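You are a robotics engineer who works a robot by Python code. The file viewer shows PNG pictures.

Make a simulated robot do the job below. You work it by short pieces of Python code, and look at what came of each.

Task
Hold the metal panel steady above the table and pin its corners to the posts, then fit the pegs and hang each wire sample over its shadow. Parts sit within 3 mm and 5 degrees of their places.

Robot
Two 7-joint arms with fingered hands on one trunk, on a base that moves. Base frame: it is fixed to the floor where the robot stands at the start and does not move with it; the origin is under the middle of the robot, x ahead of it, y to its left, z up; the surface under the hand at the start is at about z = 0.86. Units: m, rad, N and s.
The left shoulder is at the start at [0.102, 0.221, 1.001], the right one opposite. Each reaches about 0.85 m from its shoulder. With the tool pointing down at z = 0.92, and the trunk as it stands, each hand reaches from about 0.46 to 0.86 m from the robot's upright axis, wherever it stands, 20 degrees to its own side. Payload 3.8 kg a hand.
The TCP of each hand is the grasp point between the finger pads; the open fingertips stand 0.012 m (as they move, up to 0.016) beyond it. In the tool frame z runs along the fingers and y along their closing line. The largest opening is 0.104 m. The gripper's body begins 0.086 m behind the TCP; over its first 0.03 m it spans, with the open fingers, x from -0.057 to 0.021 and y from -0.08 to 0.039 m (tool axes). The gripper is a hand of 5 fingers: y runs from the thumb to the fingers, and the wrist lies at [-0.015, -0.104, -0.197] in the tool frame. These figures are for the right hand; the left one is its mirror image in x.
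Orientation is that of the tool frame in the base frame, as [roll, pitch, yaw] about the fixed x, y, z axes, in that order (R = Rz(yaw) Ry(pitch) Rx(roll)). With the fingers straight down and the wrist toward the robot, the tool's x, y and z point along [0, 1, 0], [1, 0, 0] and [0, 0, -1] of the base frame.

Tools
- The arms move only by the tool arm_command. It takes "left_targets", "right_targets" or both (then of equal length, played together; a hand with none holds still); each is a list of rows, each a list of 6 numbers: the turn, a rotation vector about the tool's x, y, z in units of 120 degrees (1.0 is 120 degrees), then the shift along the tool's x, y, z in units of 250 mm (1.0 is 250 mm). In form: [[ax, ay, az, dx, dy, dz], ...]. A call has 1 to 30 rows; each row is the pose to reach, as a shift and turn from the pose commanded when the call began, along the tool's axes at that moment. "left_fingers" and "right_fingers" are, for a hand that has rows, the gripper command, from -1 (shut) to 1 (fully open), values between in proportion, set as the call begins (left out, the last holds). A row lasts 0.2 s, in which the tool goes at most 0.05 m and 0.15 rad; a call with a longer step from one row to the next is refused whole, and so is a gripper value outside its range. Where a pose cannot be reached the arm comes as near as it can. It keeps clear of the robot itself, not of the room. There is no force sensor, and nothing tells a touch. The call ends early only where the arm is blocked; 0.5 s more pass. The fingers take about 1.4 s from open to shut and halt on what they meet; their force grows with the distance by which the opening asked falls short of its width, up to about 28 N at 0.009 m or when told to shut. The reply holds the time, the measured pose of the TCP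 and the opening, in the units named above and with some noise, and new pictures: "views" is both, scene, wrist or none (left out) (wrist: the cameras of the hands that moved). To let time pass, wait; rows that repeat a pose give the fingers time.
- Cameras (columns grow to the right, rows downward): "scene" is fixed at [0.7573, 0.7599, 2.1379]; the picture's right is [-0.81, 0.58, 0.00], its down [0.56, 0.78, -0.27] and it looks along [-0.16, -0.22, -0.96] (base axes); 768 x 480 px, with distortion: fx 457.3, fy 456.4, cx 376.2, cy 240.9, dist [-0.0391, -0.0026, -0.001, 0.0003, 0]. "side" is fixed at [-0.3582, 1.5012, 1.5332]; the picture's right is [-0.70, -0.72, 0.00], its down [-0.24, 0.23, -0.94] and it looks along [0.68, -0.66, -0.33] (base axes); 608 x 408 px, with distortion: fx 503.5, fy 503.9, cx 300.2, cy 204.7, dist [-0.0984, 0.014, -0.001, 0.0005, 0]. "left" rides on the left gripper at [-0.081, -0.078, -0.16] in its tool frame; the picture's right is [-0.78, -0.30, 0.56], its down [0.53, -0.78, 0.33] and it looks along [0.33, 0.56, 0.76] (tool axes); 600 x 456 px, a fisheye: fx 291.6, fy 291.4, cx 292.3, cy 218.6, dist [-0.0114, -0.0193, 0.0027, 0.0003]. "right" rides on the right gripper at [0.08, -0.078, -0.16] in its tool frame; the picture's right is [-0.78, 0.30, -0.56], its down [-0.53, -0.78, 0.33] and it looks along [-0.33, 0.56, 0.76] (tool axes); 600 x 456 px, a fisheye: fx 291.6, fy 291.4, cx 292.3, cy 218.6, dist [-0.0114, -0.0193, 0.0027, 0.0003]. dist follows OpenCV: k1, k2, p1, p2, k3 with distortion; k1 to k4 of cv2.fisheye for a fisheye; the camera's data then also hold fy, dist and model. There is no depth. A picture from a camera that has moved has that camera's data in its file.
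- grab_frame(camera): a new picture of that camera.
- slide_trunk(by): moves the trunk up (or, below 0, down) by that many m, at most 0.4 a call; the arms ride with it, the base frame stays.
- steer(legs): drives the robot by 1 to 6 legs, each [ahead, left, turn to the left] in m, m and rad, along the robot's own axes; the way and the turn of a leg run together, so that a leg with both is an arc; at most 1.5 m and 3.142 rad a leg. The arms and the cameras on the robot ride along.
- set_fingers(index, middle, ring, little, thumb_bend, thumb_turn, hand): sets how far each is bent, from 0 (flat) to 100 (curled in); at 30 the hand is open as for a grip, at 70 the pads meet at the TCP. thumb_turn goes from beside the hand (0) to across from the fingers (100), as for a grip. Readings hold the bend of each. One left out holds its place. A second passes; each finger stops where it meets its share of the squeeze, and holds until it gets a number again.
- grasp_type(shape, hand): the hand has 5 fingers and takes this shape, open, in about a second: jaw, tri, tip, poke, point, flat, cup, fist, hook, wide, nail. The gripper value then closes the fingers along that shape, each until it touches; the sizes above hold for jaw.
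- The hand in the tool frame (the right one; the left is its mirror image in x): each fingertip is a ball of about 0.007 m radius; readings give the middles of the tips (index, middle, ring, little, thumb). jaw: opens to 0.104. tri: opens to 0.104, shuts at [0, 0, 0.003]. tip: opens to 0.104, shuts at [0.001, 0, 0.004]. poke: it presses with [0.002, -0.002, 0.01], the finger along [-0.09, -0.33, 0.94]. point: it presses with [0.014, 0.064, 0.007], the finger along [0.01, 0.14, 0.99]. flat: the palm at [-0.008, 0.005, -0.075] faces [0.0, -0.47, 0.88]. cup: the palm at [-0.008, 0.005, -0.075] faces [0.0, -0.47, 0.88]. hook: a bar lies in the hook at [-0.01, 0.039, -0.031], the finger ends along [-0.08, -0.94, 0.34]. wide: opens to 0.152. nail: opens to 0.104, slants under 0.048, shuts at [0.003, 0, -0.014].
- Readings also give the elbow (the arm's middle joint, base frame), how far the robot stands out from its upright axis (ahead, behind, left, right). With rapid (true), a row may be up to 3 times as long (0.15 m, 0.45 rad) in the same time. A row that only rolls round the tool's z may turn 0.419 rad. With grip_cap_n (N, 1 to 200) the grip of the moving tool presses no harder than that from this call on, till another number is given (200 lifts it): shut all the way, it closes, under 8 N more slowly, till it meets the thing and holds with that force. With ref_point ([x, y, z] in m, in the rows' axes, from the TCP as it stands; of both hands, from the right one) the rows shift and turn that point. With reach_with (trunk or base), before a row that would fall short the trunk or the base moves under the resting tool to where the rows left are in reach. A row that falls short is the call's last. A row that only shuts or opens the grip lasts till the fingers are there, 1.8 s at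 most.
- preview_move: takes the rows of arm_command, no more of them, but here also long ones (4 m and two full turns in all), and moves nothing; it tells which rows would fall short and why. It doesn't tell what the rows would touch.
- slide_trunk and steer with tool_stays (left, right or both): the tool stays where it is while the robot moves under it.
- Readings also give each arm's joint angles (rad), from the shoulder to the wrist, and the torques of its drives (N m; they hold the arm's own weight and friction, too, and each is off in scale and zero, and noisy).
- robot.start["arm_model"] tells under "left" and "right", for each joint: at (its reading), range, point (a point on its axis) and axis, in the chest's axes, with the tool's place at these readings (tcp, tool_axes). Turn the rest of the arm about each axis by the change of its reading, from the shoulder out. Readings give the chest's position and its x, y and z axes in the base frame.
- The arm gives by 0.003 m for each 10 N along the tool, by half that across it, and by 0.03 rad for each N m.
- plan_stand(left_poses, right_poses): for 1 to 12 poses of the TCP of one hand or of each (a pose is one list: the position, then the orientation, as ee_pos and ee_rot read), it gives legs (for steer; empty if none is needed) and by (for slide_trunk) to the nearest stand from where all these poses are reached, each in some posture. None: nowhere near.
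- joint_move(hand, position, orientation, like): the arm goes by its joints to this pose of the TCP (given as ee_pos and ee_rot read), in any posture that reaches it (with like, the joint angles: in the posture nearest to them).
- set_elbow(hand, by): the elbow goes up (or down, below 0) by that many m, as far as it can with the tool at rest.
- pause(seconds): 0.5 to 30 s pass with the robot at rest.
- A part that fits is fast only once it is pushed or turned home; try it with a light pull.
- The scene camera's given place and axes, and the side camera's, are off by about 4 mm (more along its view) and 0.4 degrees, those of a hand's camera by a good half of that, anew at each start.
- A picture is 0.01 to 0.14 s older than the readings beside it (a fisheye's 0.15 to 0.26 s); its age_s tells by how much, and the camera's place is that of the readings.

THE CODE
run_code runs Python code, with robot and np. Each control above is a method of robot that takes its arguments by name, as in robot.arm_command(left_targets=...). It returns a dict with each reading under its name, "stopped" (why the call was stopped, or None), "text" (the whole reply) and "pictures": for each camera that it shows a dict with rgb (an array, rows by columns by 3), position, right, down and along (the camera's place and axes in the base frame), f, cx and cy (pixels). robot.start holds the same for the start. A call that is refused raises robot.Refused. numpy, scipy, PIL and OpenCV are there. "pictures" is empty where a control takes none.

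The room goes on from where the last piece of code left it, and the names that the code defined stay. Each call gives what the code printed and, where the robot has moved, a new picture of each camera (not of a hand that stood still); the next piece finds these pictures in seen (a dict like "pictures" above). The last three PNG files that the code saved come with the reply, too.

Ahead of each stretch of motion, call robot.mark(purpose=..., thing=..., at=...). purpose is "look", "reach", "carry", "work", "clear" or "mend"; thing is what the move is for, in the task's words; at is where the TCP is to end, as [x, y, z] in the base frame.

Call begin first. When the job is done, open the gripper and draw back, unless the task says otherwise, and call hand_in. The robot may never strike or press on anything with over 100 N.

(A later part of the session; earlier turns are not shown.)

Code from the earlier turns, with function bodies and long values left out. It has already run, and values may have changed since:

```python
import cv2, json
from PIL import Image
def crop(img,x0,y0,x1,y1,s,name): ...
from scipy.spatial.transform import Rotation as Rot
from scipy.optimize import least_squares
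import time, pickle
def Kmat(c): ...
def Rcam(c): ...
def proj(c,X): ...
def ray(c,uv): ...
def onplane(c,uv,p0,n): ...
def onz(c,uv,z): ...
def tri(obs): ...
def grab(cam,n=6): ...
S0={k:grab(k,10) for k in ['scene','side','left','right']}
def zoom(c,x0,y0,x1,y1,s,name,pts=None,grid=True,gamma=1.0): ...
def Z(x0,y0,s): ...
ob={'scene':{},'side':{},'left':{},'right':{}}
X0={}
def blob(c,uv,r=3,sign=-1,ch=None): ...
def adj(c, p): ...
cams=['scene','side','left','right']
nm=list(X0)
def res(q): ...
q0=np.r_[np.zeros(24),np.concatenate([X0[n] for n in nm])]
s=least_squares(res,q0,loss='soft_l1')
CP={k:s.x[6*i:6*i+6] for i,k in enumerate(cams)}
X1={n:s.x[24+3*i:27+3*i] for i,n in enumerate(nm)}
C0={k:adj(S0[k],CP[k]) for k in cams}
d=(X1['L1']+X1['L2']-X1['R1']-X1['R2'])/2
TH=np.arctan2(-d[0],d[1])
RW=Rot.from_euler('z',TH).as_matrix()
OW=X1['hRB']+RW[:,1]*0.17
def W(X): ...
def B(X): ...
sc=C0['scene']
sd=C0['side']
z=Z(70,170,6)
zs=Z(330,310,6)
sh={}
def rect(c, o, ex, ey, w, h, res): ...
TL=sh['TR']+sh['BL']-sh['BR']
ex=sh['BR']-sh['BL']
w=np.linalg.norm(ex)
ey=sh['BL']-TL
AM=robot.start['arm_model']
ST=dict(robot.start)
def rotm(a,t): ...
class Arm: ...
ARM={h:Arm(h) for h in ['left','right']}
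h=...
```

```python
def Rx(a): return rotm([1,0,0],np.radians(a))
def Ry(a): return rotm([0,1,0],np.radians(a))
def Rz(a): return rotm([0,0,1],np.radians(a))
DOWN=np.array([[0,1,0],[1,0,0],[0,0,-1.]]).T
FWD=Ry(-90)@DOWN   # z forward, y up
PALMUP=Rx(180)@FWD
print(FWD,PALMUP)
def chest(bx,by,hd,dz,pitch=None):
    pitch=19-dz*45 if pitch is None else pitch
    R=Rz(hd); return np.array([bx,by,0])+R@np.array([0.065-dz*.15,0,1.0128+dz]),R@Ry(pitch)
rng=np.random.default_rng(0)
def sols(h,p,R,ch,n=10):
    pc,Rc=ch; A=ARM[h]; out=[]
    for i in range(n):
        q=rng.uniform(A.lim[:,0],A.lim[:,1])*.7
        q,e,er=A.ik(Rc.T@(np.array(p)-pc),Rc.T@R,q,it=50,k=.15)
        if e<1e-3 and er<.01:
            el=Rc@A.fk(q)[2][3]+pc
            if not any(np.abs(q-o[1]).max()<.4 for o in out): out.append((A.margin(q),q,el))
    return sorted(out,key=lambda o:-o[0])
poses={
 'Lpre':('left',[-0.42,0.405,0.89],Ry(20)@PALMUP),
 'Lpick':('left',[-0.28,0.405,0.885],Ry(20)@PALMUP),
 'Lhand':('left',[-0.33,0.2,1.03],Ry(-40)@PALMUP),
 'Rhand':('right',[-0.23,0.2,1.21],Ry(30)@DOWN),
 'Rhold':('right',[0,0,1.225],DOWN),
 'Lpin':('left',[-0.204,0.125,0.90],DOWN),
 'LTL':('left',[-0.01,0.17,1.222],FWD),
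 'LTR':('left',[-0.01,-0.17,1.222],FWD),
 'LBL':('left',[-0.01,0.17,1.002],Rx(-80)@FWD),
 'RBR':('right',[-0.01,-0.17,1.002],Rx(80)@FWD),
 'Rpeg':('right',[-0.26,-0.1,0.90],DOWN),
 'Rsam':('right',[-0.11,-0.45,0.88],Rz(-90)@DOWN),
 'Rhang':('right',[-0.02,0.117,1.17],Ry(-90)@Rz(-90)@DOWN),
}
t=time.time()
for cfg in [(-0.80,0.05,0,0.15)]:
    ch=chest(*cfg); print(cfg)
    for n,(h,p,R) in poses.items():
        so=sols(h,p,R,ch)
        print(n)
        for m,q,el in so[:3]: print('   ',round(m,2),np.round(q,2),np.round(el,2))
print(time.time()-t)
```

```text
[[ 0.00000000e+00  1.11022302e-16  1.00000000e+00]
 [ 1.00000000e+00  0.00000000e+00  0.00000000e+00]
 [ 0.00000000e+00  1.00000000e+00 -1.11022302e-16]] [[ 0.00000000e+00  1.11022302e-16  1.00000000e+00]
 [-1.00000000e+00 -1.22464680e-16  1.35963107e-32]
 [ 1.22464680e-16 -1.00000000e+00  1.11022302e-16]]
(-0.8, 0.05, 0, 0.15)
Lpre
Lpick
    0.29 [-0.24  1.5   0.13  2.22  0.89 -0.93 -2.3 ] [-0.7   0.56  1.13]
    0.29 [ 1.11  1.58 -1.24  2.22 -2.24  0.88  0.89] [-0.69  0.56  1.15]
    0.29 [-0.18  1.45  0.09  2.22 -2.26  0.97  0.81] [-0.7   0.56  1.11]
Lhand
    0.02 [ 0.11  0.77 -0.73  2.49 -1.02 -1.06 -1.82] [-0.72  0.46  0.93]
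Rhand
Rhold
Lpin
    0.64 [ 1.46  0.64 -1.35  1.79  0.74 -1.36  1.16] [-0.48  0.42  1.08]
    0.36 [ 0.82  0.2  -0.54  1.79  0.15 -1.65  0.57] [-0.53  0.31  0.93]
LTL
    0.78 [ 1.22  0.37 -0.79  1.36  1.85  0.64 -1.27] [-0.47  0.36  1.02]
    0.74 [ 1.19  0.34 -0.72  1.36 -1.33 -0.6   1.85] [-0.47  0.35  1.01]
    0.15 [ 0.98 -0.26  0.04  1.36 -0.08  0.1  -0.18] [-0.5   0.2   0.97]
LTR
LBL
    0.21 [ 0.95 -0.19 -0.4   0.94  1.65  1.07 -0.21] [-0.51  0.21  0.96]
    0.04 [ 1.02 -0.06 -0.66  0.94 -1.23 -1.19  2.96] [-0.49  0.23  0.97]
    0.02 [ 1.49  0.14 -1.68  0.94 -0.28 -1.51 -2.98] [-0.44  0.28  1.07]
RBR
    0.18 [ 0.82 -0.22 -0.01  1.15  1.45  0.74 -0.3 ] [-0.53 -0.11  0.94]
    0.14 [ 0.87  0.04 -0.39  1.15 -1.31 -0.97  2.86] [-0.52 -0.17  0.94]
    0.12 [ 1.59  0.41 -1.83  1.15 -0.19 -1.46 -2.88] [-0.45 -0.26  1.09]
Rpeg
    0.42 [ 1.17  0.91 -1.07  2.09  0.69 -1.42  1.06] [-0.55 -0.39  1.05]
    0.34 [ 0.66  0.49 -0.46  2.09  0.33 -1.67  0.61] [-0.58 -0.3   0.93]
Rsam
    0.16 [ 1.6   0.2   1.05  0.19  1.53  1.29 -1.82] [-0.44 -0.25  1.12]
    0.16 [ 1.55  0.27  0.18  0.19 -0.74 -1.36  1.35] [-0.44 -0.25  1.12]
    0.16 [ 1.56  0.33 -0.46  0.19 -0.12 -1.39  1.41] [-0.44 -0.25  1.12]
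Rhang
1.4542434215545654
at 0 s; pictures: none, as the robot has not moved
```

```python
LOG=[]
def upd(r):
    global ST
    for k,v in r.items():
        if k not in('pictures','text'): ST[k]=v
    LOG.append({k:v for k,v in r.items() if k!='pictures'})
    if r.get('stopped'): print('STOPPED:',r['stopped'])
    return r
def pose(h,st=None):
    st=st or ST
    return W(st[h+'_ee_pos']),RW.T@Rot.from_euler('xyz',st[h+'_ee_rot']).as_matrix()
def chestW(): return W(ST['chest position']),RW.T@np.array(ST['chest axes']).T
def baseW():
    b=ST['robot x, y, heading']; p=W([b[0],b[1],0]); return p[0],p[1],np.degrees(b[2]-TH)
robot.mark(purpose='reach',thing='metal panel',at=B([-0.42,0.405,0.89]).tolist())
r=upd(robot.slide_trunk(by=0.22,tool_stays='both'))
print(r['text'])
```

```text
clock: 3.7
left_ee_pos: [0.3705, 0.4682, 1.3018]
left_ee_rot: [-3.141, 0.002, 1.572]
left_opening: 0.1036
left_shape: jaw
left_bend: [30.0, 30.0, 30.0, 30.0, 30.0, 97.0]
left_fingertips: [[-0.0054, 0.0583, 0.0029], [0.011, 0.0588, 0.0039], [0.0285, 0.0605, 0.0003], [0.0429, 0.0564, -0.0194], [-0.0002, -0.0596, 0.0021]]
left_joint angles: [0.361, 1.517, 0.539, 1.782, 1.564, -1.778, 0.187]
left_joint torques: [6.91, 9.74, 4.78, -1.09, -0.2, 0.71, -0.06]
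left_elbow: [0.0494, 0.5162, 1.2506]
right_ee_pos: [0.5074, 0.0929, 1.1297]
right_ee_rot: [-3.14, 0.0, 1.569]
right_opening: 0.1034
right_shape: jaw
right_bend: [30.0, 30.0, 30.0, 30.0, 30.0, 97.0]
right_fingertips: [[0.006, 0.0584, 0.0036], [-0.0108, 0.0594, 0.0036], [-0.0282, 0.0583, 0.0004], [-0.0427, 0.0561, -0.0196], [0.0002, -0.059, 0.0017]]
right_joint angles: [1.813, 0.159, -1.548, 1.529, -2.016, 1.504, -1.761]
right_joint torques: [14.01, -0.09, 7.89, -0.18, -0.73, -0.5, 0.17]
right_elbow: [0.3131, -0.2391, 1.3047]
trunk travel left (down, up): [-0.32, 0.136]
robot x, y, heading: [0.0011, -0.0024, -0.002]
stands out: [0.584, 0.316, 0.571, 0.3]
chest position: [-0.0142, -0.0003, 1.2476]
chest axes: [[0.9987, 0.0, -0.0516], [0.0, 1.0, -0.0001], [0.0516, 0.0001, 0.9987]]
at 4 s; pictures: scene, side
```

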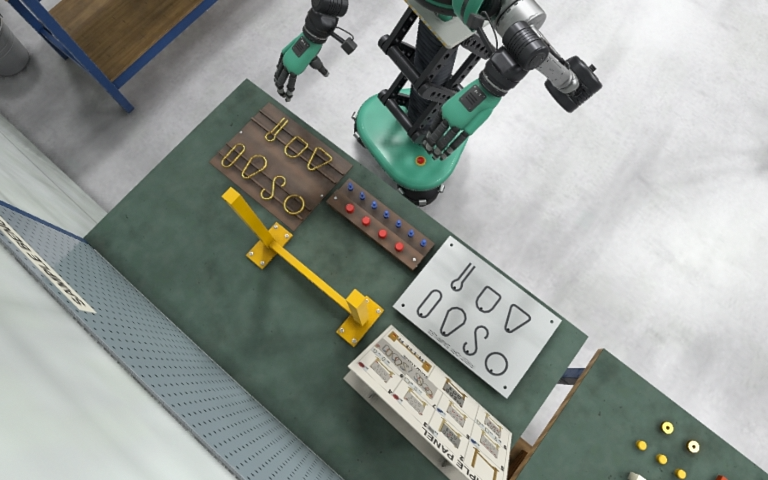

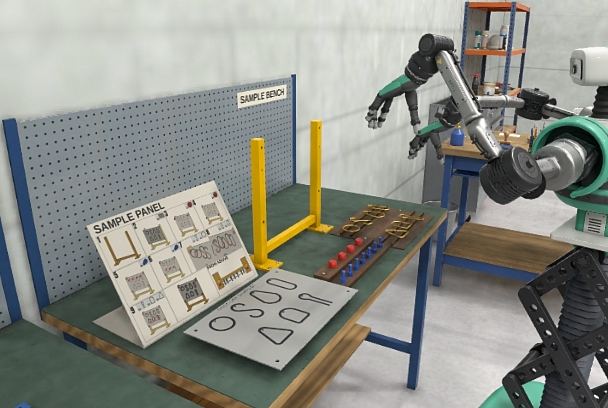

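```python
def chest(bx,by,hd,f=1.0):
    # f=1: present trunk, f=0: start
    R=Rz(hd); return np.array([bx,by,0])+R@np.array([0.064-0.079*f,0,1.0128+0.2348*f]),R@Ry(18.9-15.95*f)
def best(h,p,R,ch,q=None):
    pc,Rc=ch; A=ARM[h]
    q=np.array([0.7,0.6,-0.7,1.6,0.3,-1.0,0.6]) if q is None else q
    q,e,er=A.ik(Rc.T@(np.array(p)-pc),Rc.T@R,q,it=50,k=.15)
    return q,e+er*.3,Rc@A.fk(q)[2][3]+pc
def wrist(h,p,R): return np.array(p)+R@np.array([0.015 if h=='left' else -0.015,-0.1044,-0.1973])
def shoulder(h,ch): return ch[0]+ch[1]@ARM[h].p[1]
posesA={
 'Lpre':('left',[-0.43,0.405,0.89],Ry(22)@PALMUP),
 'Lpick':('left',[-0.275,0.405,0.885],Ry(22)@PALMUP),
 'Lhand':('left',[-0.30,0.25,1.02],Ry(-50)@PALMUP),
 'Rhand':('right',[-0.24,0.25,1.20],Ry(18)@DOWN),
}
for cfg in [(-0.75,0.25,0),(-0.72,0.2,15),(-0.70,0.15,25),(-0.68,0.1,25),(-0.75,0.3,10)]:
    ch=chest(*cfg); print(cfg)
    for n,(h,p,R) in posesA.items():
        so=[s for s in sols(h,p,R,ch,14) if s[1][5]<0]
        print('  ',n,round(np.linalg.norm(wrist(h,p,R)-shoulder(h,ch)),3),*[(round(m,2),np.round(q,2).tolist(),np.round(el,2).tolist()) for m,q,el in so[:1]])
```

```text
(-0.75, 0.25, 0)
   Lpre 0.253 (np.float64(0.01), [0.11, 0.95, -0.97, 2.5, 0.03, -1.47, -1.91], [-0.7, 0.7, 1.06])
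   Lpick 0.37 (np.float64(0.45), [1.34, 0.87, -1.86, 2.07, 0.57, -1.14, -1.62], [-0.53, 0.68, 1.18])
   Lhand 0.447 (np.float64(0.62), [0.13, 0.22, -1.0, 1.74, -1.64, -1.02, -1.46], [-0.69, 0.51, 0.96])
   Rhand 0.522 (np.float64(0.32), [1.89, 0.3, -1.42, 1.35, 1.48, -1.68, 1.03], [-0.45, -0.03, 1.33])
(-0.72, 0.2, 15)
   Lpre 0.26 (np.float64(0.03), [0.4, 1.04, -1.2, 2.48, 0.18, -1.31, -2.01], [-0.75, 0.67, 1.09])
   Lpick 0.386 (np.float64(0.51), [0.83, 0.75, -1.3, 2.0, 0.49, -1.22, -2.13], [-0.64, 0.64, 1.08])
   Lhand 0.437 (np.float64(0.73), [0.31, 0.33, -1.28, 1.78, -1.51, -1.03, -1.4], [-0.69, 0.51, 0.97])
   Rhand 0.468 (np.float64(0.22), [1.89, 0.56, -1.4, 1.63, 1.49, -1.79, 1.31], [-0.36, -0.07, 1.32])
(-0.7, 0.15, 25)
   Lpre 0.272 (np.float64(0.08), [0.47, 1.1, -1.18, 2.43, 0.32, -1.15, -2.21], [-0.81, 0.62, 1.11])
   Lpick 0.401 (np.float64(0.58), [1.41, 0.69, -1.91, 1.94, 0.69, -0.91, -1.97], [-0.63, 0.61, 1.18])
   Lhand 0.426 (np.float64(0.68), [0.28, 0.38, -1.25, 1.83, -1.57, -0.84, -1.32], [-0.74, 0.47, 0.97])
   Rhand 0.447 (np.float64(0.22), [1.98, 0.66, -1.5, 1.74, 1.57, -1.79, 1.49], [-0.31, -0.08, 1.34])
(-0.68, 0.1, 25)
   Lpre 0.268 (np.float64(0.07), [0.75, 1.34, -1.46, 2.45, 0.39, -0.92, -2.15], [-0.81, 0.59, 1.17])
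   Lpick 0.391 (np.float64(0.53), [0.83, 0.86, -1.26, 1.98, 0.64, -1.06, -2.41], [-0.7, 0.56, 1.1])
   Lhand 0.402 (np.float64(0.58), [0.39, 0.58, -1.35, 1.93, -1.5, -0.93, -1.24], [-0.73, 0.47, 1.0])
   Rhand 0.467 (np.float64(0.24), [2.0, 0.5, -1.53, 1.64, 1.59, -1.77, 1.56], [-0.29, -0.09, 1.35])
(-0.75, 0.3, 10)
   Lpre 0.296 (np.float64(0.17), [1.15, 0.66, -1.89, 2.35, 0.33, -1.48, -1.45], [-0.58, 0.71, 1.12])
   Lpick 0.416 (np.float64(0.64), [1.19, 0.53, -1.69, 1.87, 0.57, -1.24, -1.76], [-0.55, 0.68, 1.13])
   Lhand 0.495 (np.float64(0.41), [0.28, 0.01, -1.2, 1.5, -1.62, -1.03, -1.44], [-0.69, 0.51, 0.96])
   Rhand 0.469 (np.float64(0.27), [1.88, 0.7, -1.41, 1.63, 1.49, -1.74, 1.08], [-0.43, -0.04, 1.31])
at 4 s; pictures: none, as the robot has not moved
```

```python
def leg_to(bx,by,hd):
    x,y,h=baseW(); d=Rz(-h)[:2,:2]@np.array([bx-x,by-y]); t=np.radians(hd-h)
    V=np.eye(2) if abs(t)<1e-4 else np.array([[np.sin(t)/t,-(1-np.cos(t))/t],[(1-np.cos(t))/t,np.sin(t)/t]])
    v=np.linalg.solve(V,d); return [float(v[0]),float(v[1]),float(t)]
leg=leg_to(-0.78,0.30,10); print(leg)
robot.mark(purpose='reach',thing='metal panel',at=B([-0.43,0.405,0.89]).tolist())
r=upd(robot.steer(legs=[leg]))
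print(r['text']); print(baseW(),pose('left'),pose('right'))
```

```text
[0.03861197510467314, 0.5524047747420984, 0.45380293866007326]
clock: 8.0
left_ee_pos: [0.0385, 1.1211, 1.302]
left_ee_rot: [3.141, 0.001, 2.026]
left_opening: 0.1036
left_shape: jaw
left_bend: [30.0, 30.0, 30.0, 30.0, 30.0, 97.0]
left_fingertips: [[-0.0054, 0.0583, 0.0029], [0.011, 0.0588, 0.0039], [0.0285, 0.0605, 0.0003], [0.0429, 0.0564, -0.0194], [-0.0002, -0.0596, 0.0021]]
left_joint angles: [0.361, 1.518, 0.539, 1.78, 1.566, -1.78, 0.185]
left_joint torques: [7.25, 10.4, 5.17, -1.51, -0.1, 0.77, -0.07]
left_elbow: [-0.2695, 1.0199, 1.2528]
right_ee_pos: [0.3283, 0.8453, 1.1301]
right_ee_rot: [-3.141, 0.003, 2.026]
right_opening: 0.1034
right_shape: jaw
right_bend: [30.0, 30.0, 30.0, 30.0, 30.0, 97.0]
right_fingertips: [[0.006, 0.0584, 0.0036], [-0.0108, 0.0594, 0.0036], [-0.0282, 0.0583, 0.0004], [-0.0427, 0.0561, -0.0196], [0.0002, -0.059, 0.0017]]
right_joint angles: [1.815, 0.159, -1.546, 1.529, -2.014, 1.506, -1.761]
right_joint torques: [14.36, -0.42, 8.04, -0.28, -0.63, -0.42, 0.14]
right_elbow: [0.2978, 0.4618, 1.3015]
trunk travel left (down, up): [-0.318, 0.138]
robot x, y, heading: [-0.0861, 0.5394, 0.456]
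stands out: [0.584, 0.344, 0.572, 0.323]
chest position: [-0.1009, 0.5328, 1.2471]
chest axes: [[0.8964, 0.4402, -0.0518], [-0.4408, 0.8976, -0.0008], [0.0461, 0.0236, 0.9987]]
(np.float64(-0.7824590428962173), np.float64(0.3000537106713156), np.float64(10.240473901135326)) (array([-0.50338868,  0.82542956,  1.302     ]), array([[-1.76996148e-01,  9.84211250e-01,  7.60292637e-04],
       [ 9.84211036e-01,  1.76996789e-01, -8.79313742e-04],
       [-9.99999833e-04,  5.92653259e-04, -9.99999324e-01]])) (array([-0.30015221,  0.48083615,  1.1301    ]), array([[-1.76995440e-01,  9.84211670e-01, -5.23086403e-05],
       [ 9.84207099e-01,  1.76994456e-01, -3.05752709e-03],
       [-2.99999550e-03, -5.92650888e-04, -9.99995324e-01]]))
at 8 s; pictures: scene, right, left, side
```

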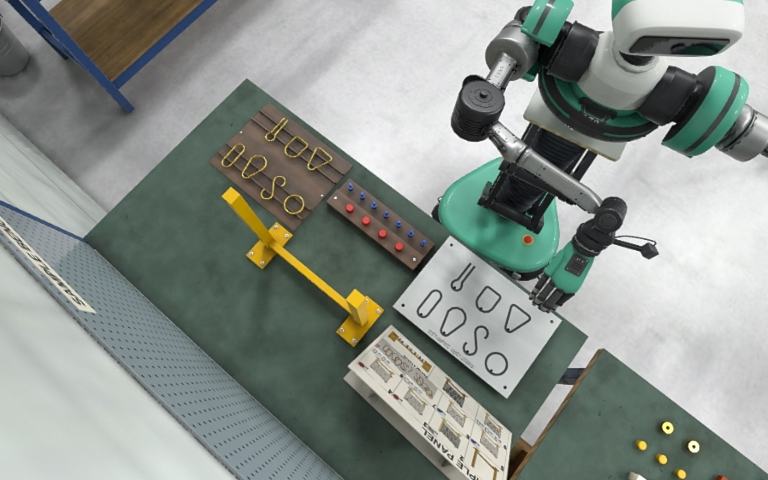

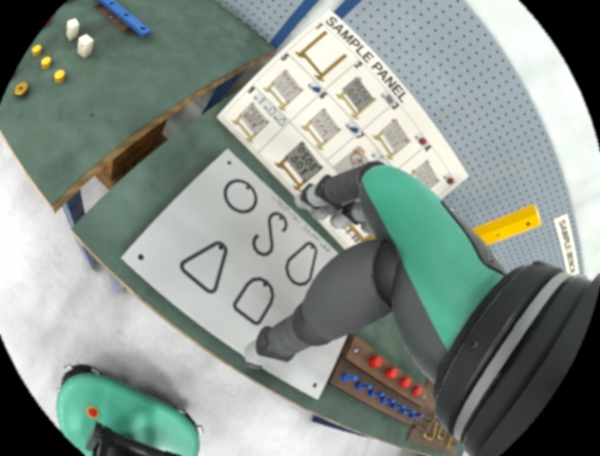

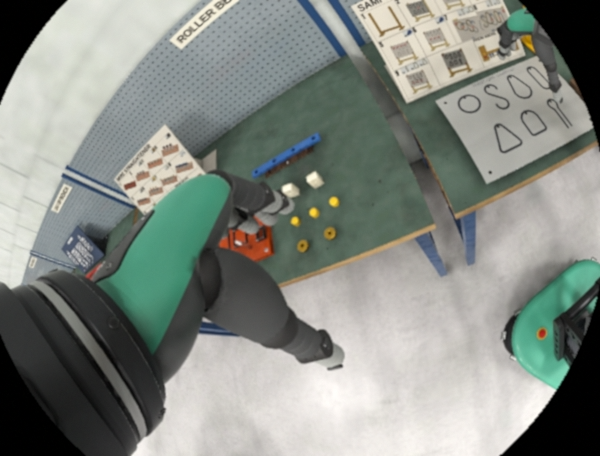

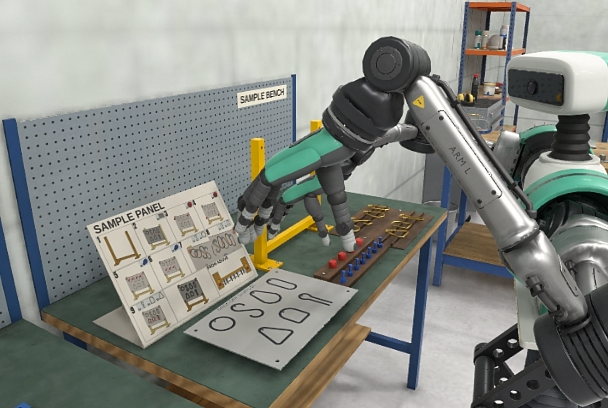

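```python
S1={k:grab(k,6) for k in ['side','left','right']}
ST1=dict(ST)
C1={k:adj(S1[k],CP[k]) for k in S1}
# profile of the left hand in its tool plane
def rectT(c,h,st,xt,name,res=.0002):
    p,R=pose(h,st)
    o=p+R@np.array([xt,0.10,-0.16])
    im=np.ascontiguousarray(rect(c,o,-R[:,1],R[:,2],0.22,0.20,res))
    for y in np.arange(-0.1,0.101,0.02):
        X=int((0.10-y)/res); cv2.line(im,(X,0),(X,im.shape[0]),(255,0,255),1); cv2.putText(im,'%d'%round(y*1000),(X+2,12),0,.45,(255,0,255),1)
    for z_ in np.arange(-0.14,0.041,0.02):
        Y=int((z_+.16)/res); cv2.line(im,(0,Y),(im.shape[1],Y),(255,0,255),1); cv2.putText(im,'%d'%round(z_*1000),(2,Y-2),0,.45,(255,0,255),1)
    Image.fromarray(im).save(name)
rectT(C1['side'],'left',ST,0.0,'a.png')
rectT(C1['left'],'right',ST,0.006,'b.png')
Image.fromarray(rect(C1['right'],TL,ex/w,ey/h,w,h,.0003)).save('c.png') if False else None
pts=proj(C1['right'],[X1[n] for n in ['pBL','pBR','pTL','cBL','cBR','cTL','TSl']])
zoom(C1['right'],100,120,440,430,4,'c.png',pts)
```

```text
at 8 s; pictures: a.png, b.png, c.png
```

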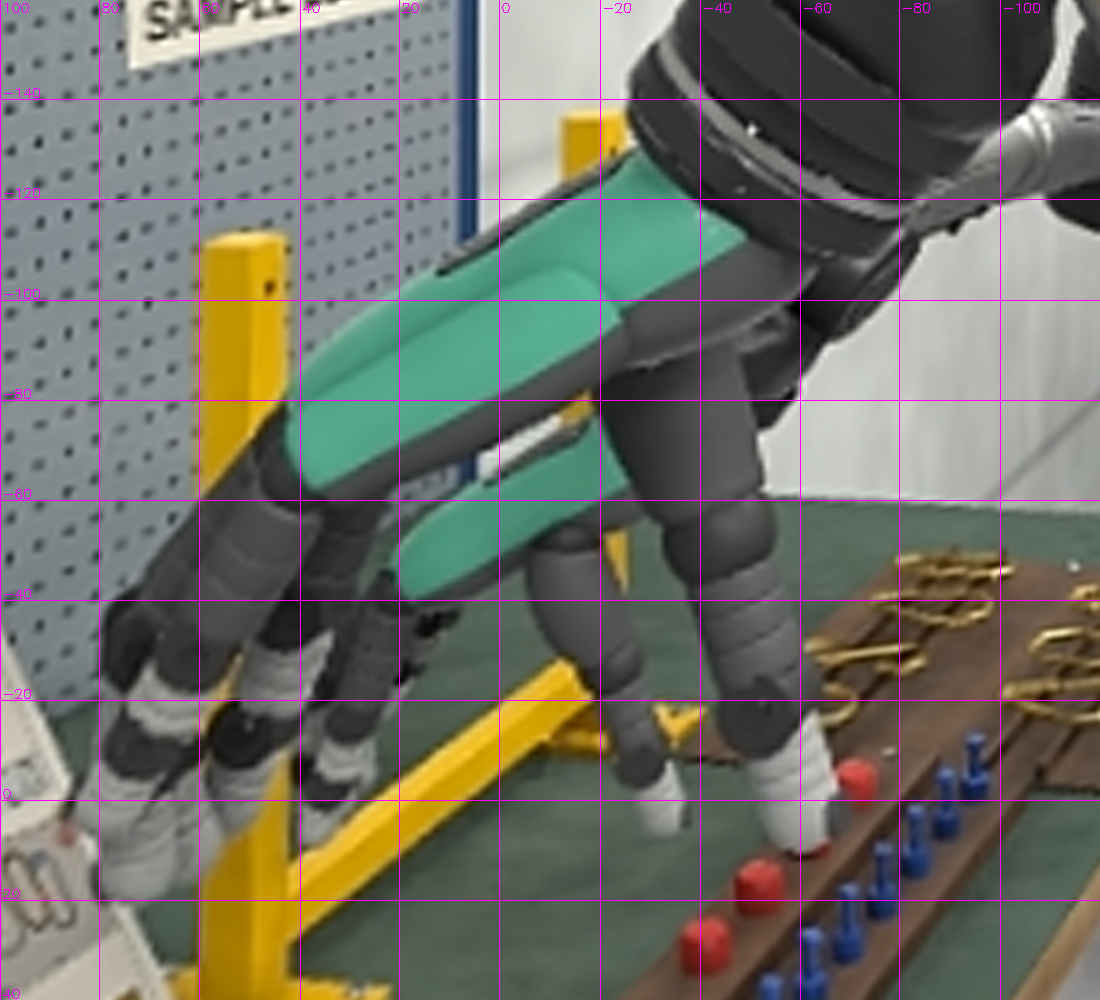

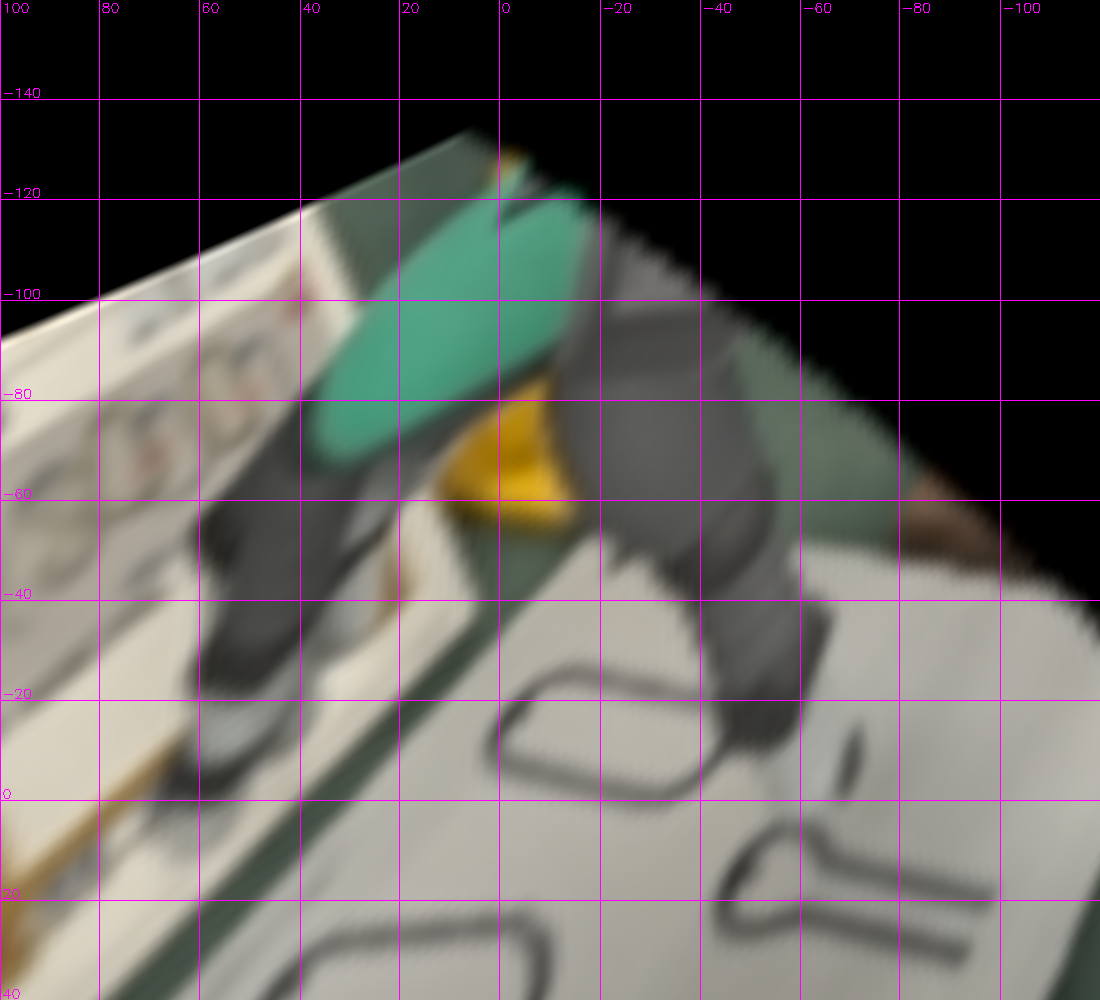

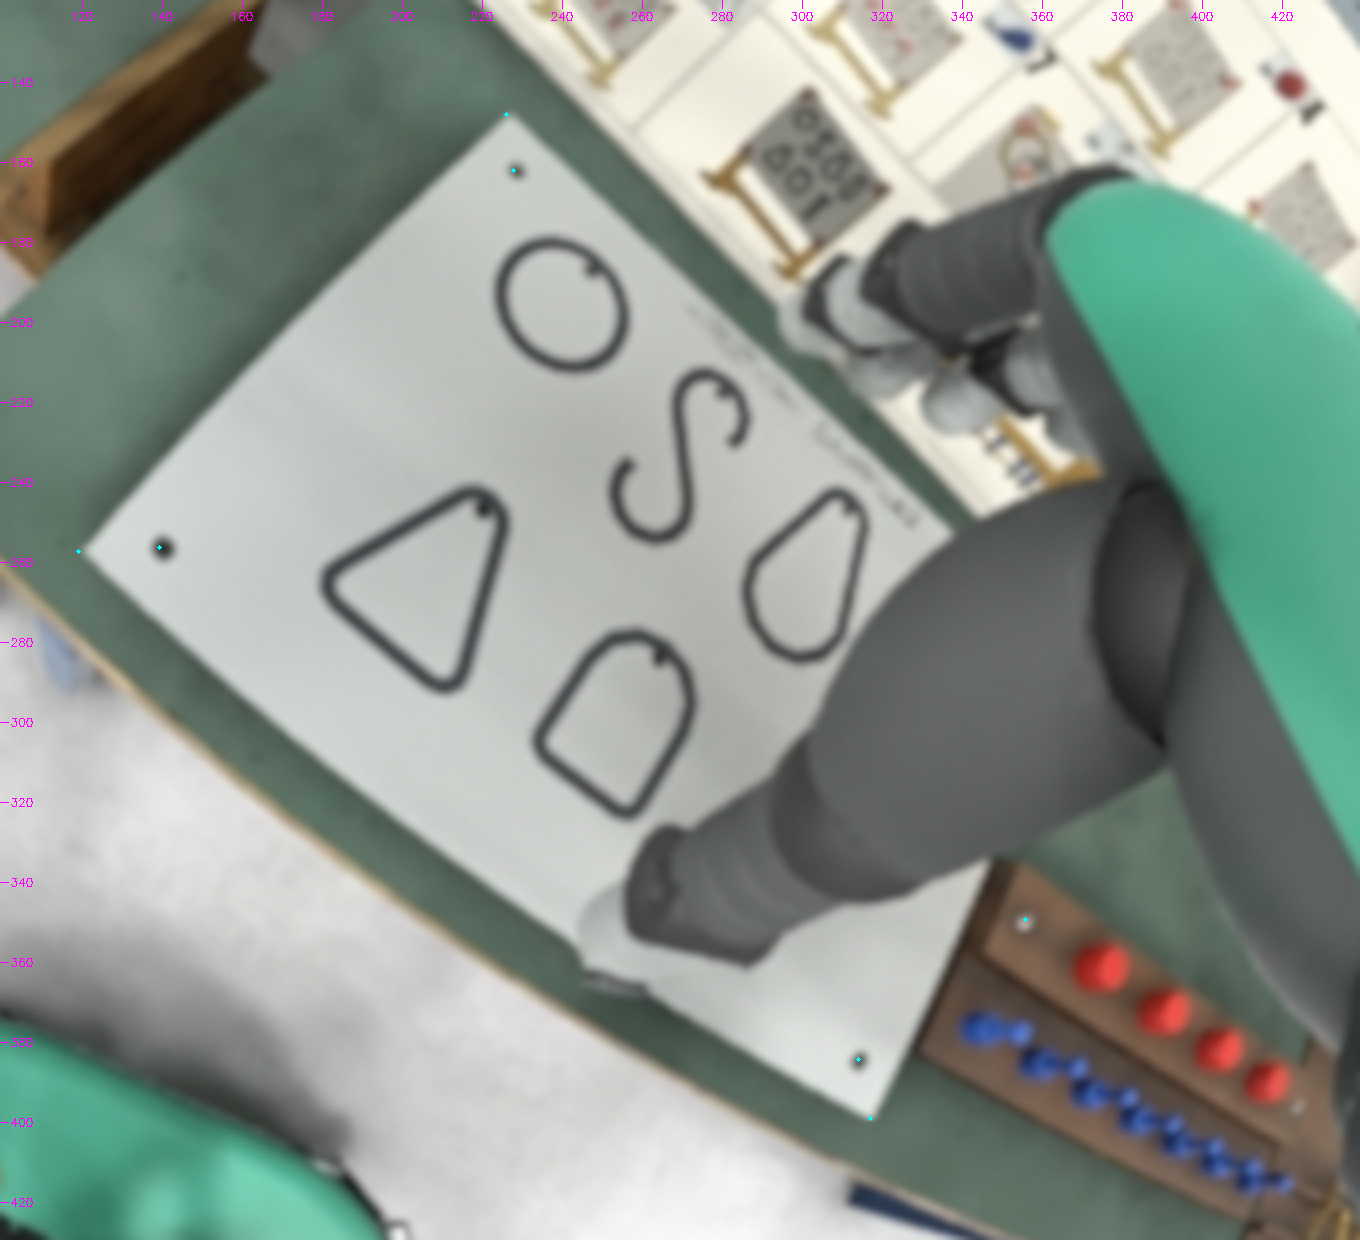

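```python
robot.mark(purpose='reach',thing='metal panel',at=B([-0.43,0.405,0.89]).tolist())
r=upd(robot.set_fingers(index=50,middle=50,ring=50,little=50,thumb_bend=60,hand='left'))
print(ST['left_bend'],ST['left_fingertips'],ST['left_opening'])
c=adj(grab('side',6),CP['side'])
rectT(c,'left',ST,0.0,'a.png')
rectT(c,'left',ST,0.028,'b.png')
```

```text
[43.0, 50.0, 50.0, 42.0, 52.0, 98.0] [[-0.0065, 0.0412, 0.0052], [0.0108, 0.0347, 0.0047], [0.026, 0.0336, 0.0], [0.0442, 0.045, -0.0132], [-0.0051, -0.0223, 0.0032]] 0.048
at 9 s; pictures: scene, left, side, a.png, b.png
```

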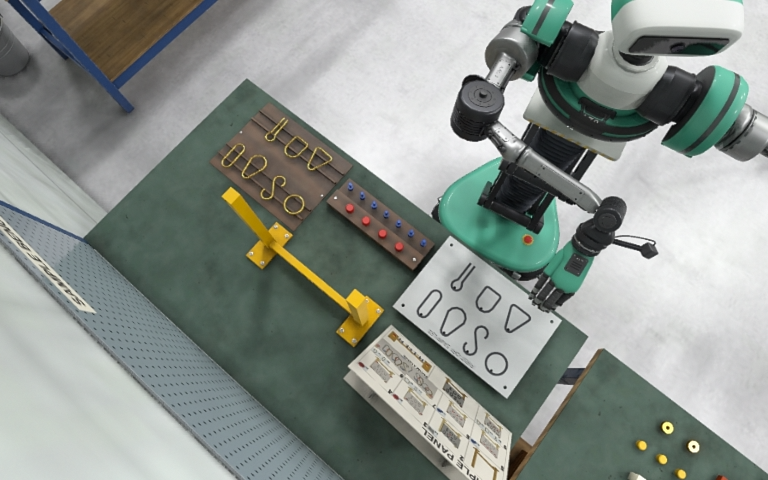

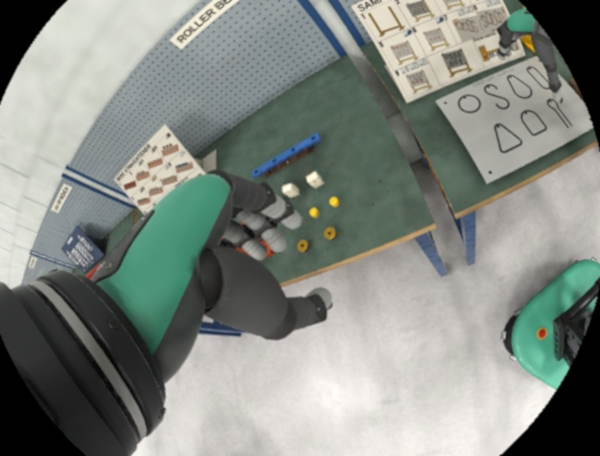

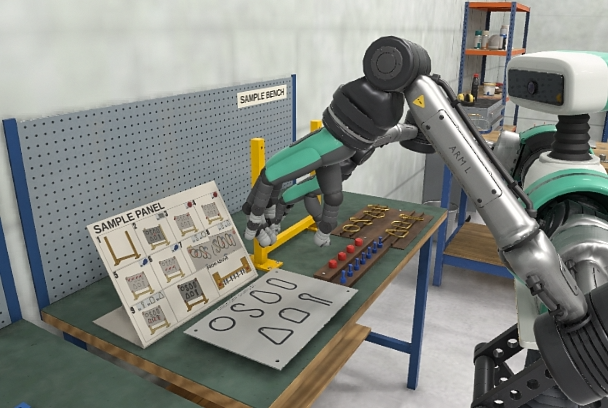

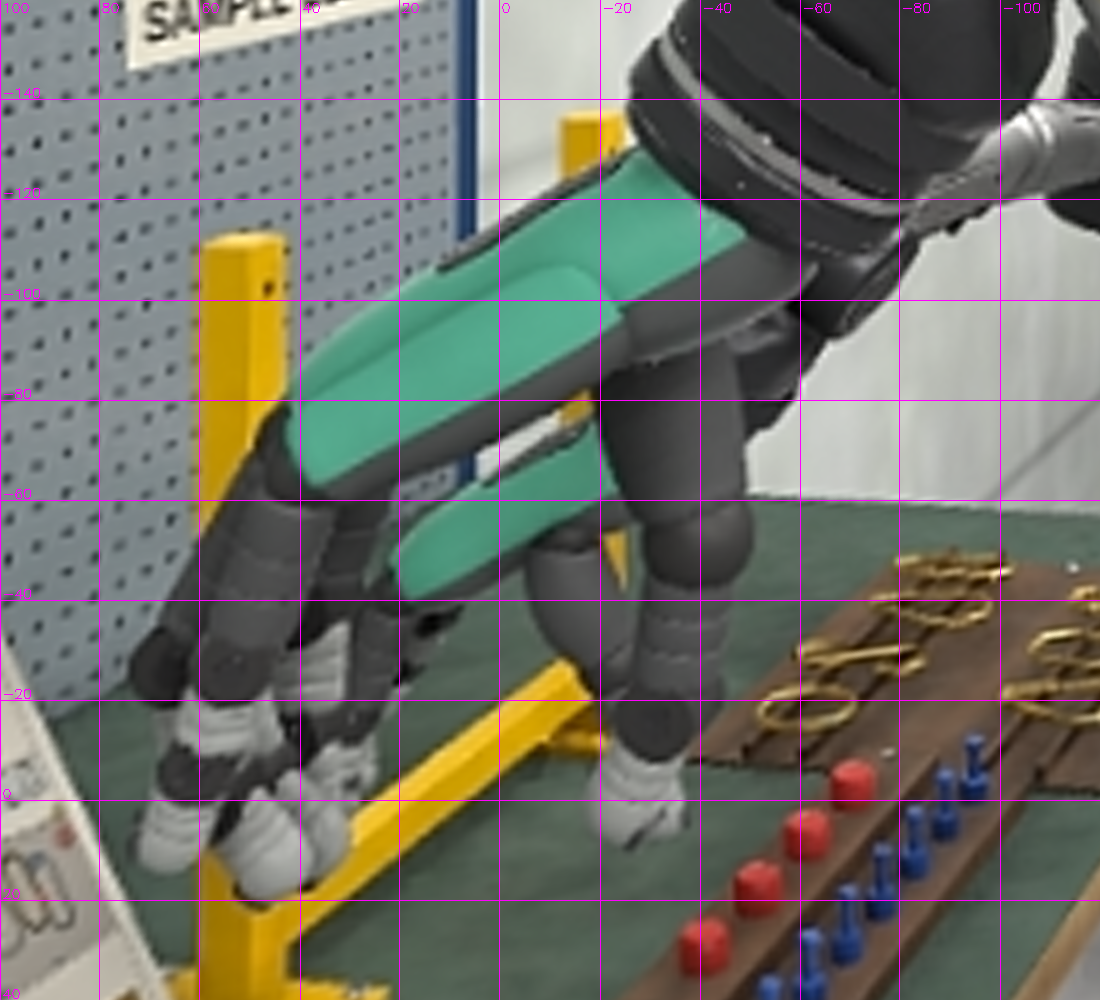

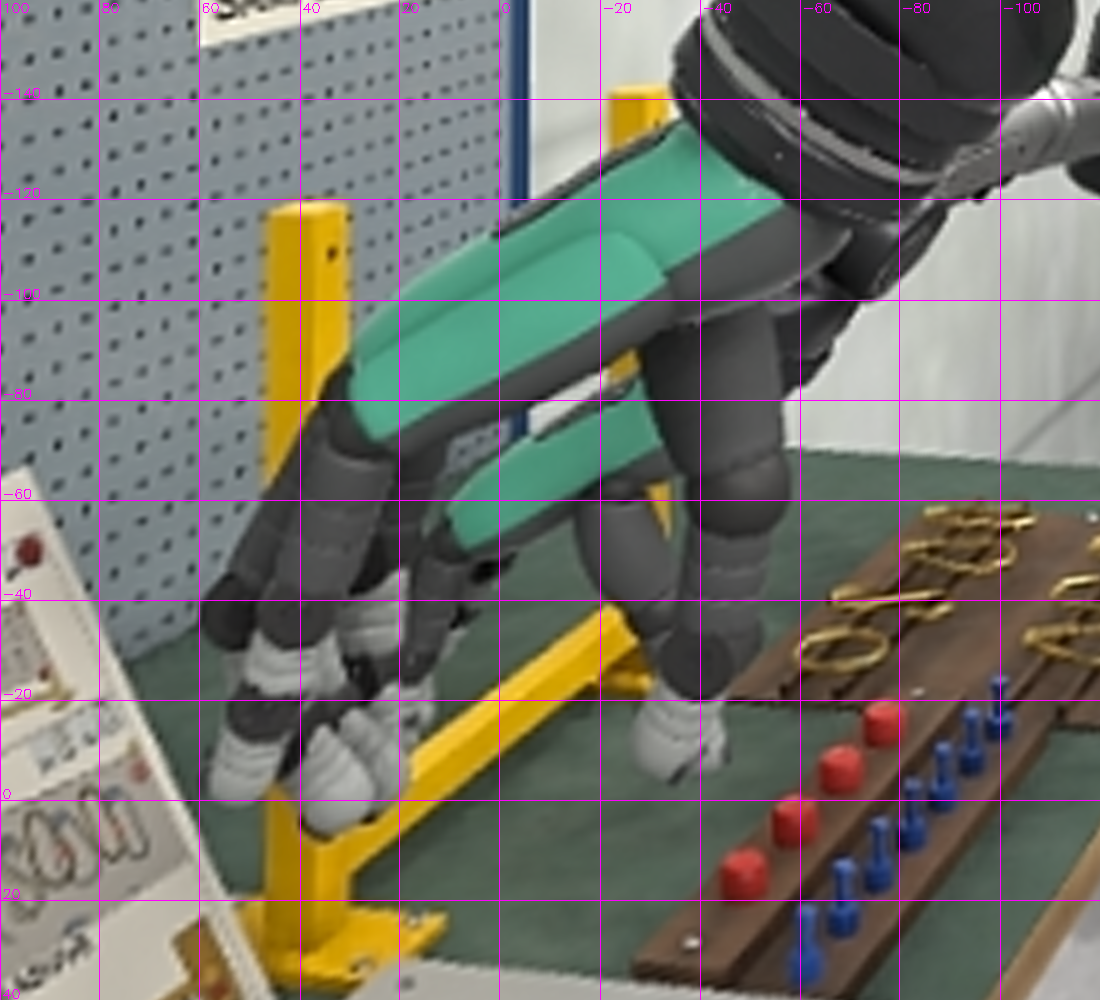

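```python
cl50=adj(grab('left',4),CP['left'])
r=upd(robot.grasp_type(shape='wide',hand='left'))
print(ST['left_bend'],ST['left_fingertips'],ST['left_opening'])
c=adj(grab('side',6),CP['side'])
def rectT(c,h,st,xt,name,res=.0002):
    p,R=pose(h,st)
    o=p+R@np.array([xt,0.12,-0.16])
    im=np.ascontiguousarray(rect(c,o,-R[:,1],R[:,2],0.24,0.20,res))
    for y in np.arange(-0.1,0.121,0.02):
        X=int((0.12-y)/res); cv2.line(im,(X,0),(X,im.shape[0]),(255,0,255),1); cv2.putText(im,'%d'%round(y*1000),(X+2,12),0,.45,(255,0,255),1)
    for z_ in np.arange(-0.14,0.041,0.02):
        Y=int((z_+.16)/res); cv2.line(im,(0,Y),(im.shape[1],Y),(255,0,255),1); cv2.putText(im,'%d'%round(z_*1000),(2,Y-2),0,.45,(255,0,255),1)
    Image.fromarray(im).save(name)
rectT(c,'left',ST,0.011,'a.png')
rectT(c,'left',ST,0.043,'b.png')
```

```text
[16.0, 18.0, 15.0, 5.0, 0.0, 100.0] [[-0.0061, 0.0802, -0.013], [0.0104, 0.0804, -0.0113], [0.0278, 0.0807, -0.0154], [0.0451, 0.0737, -0.0333], [-0.0004, -0.0821, -0.0128]] 0.149
at 10 s; pictures: scene, left, side, a.png, b.png
```

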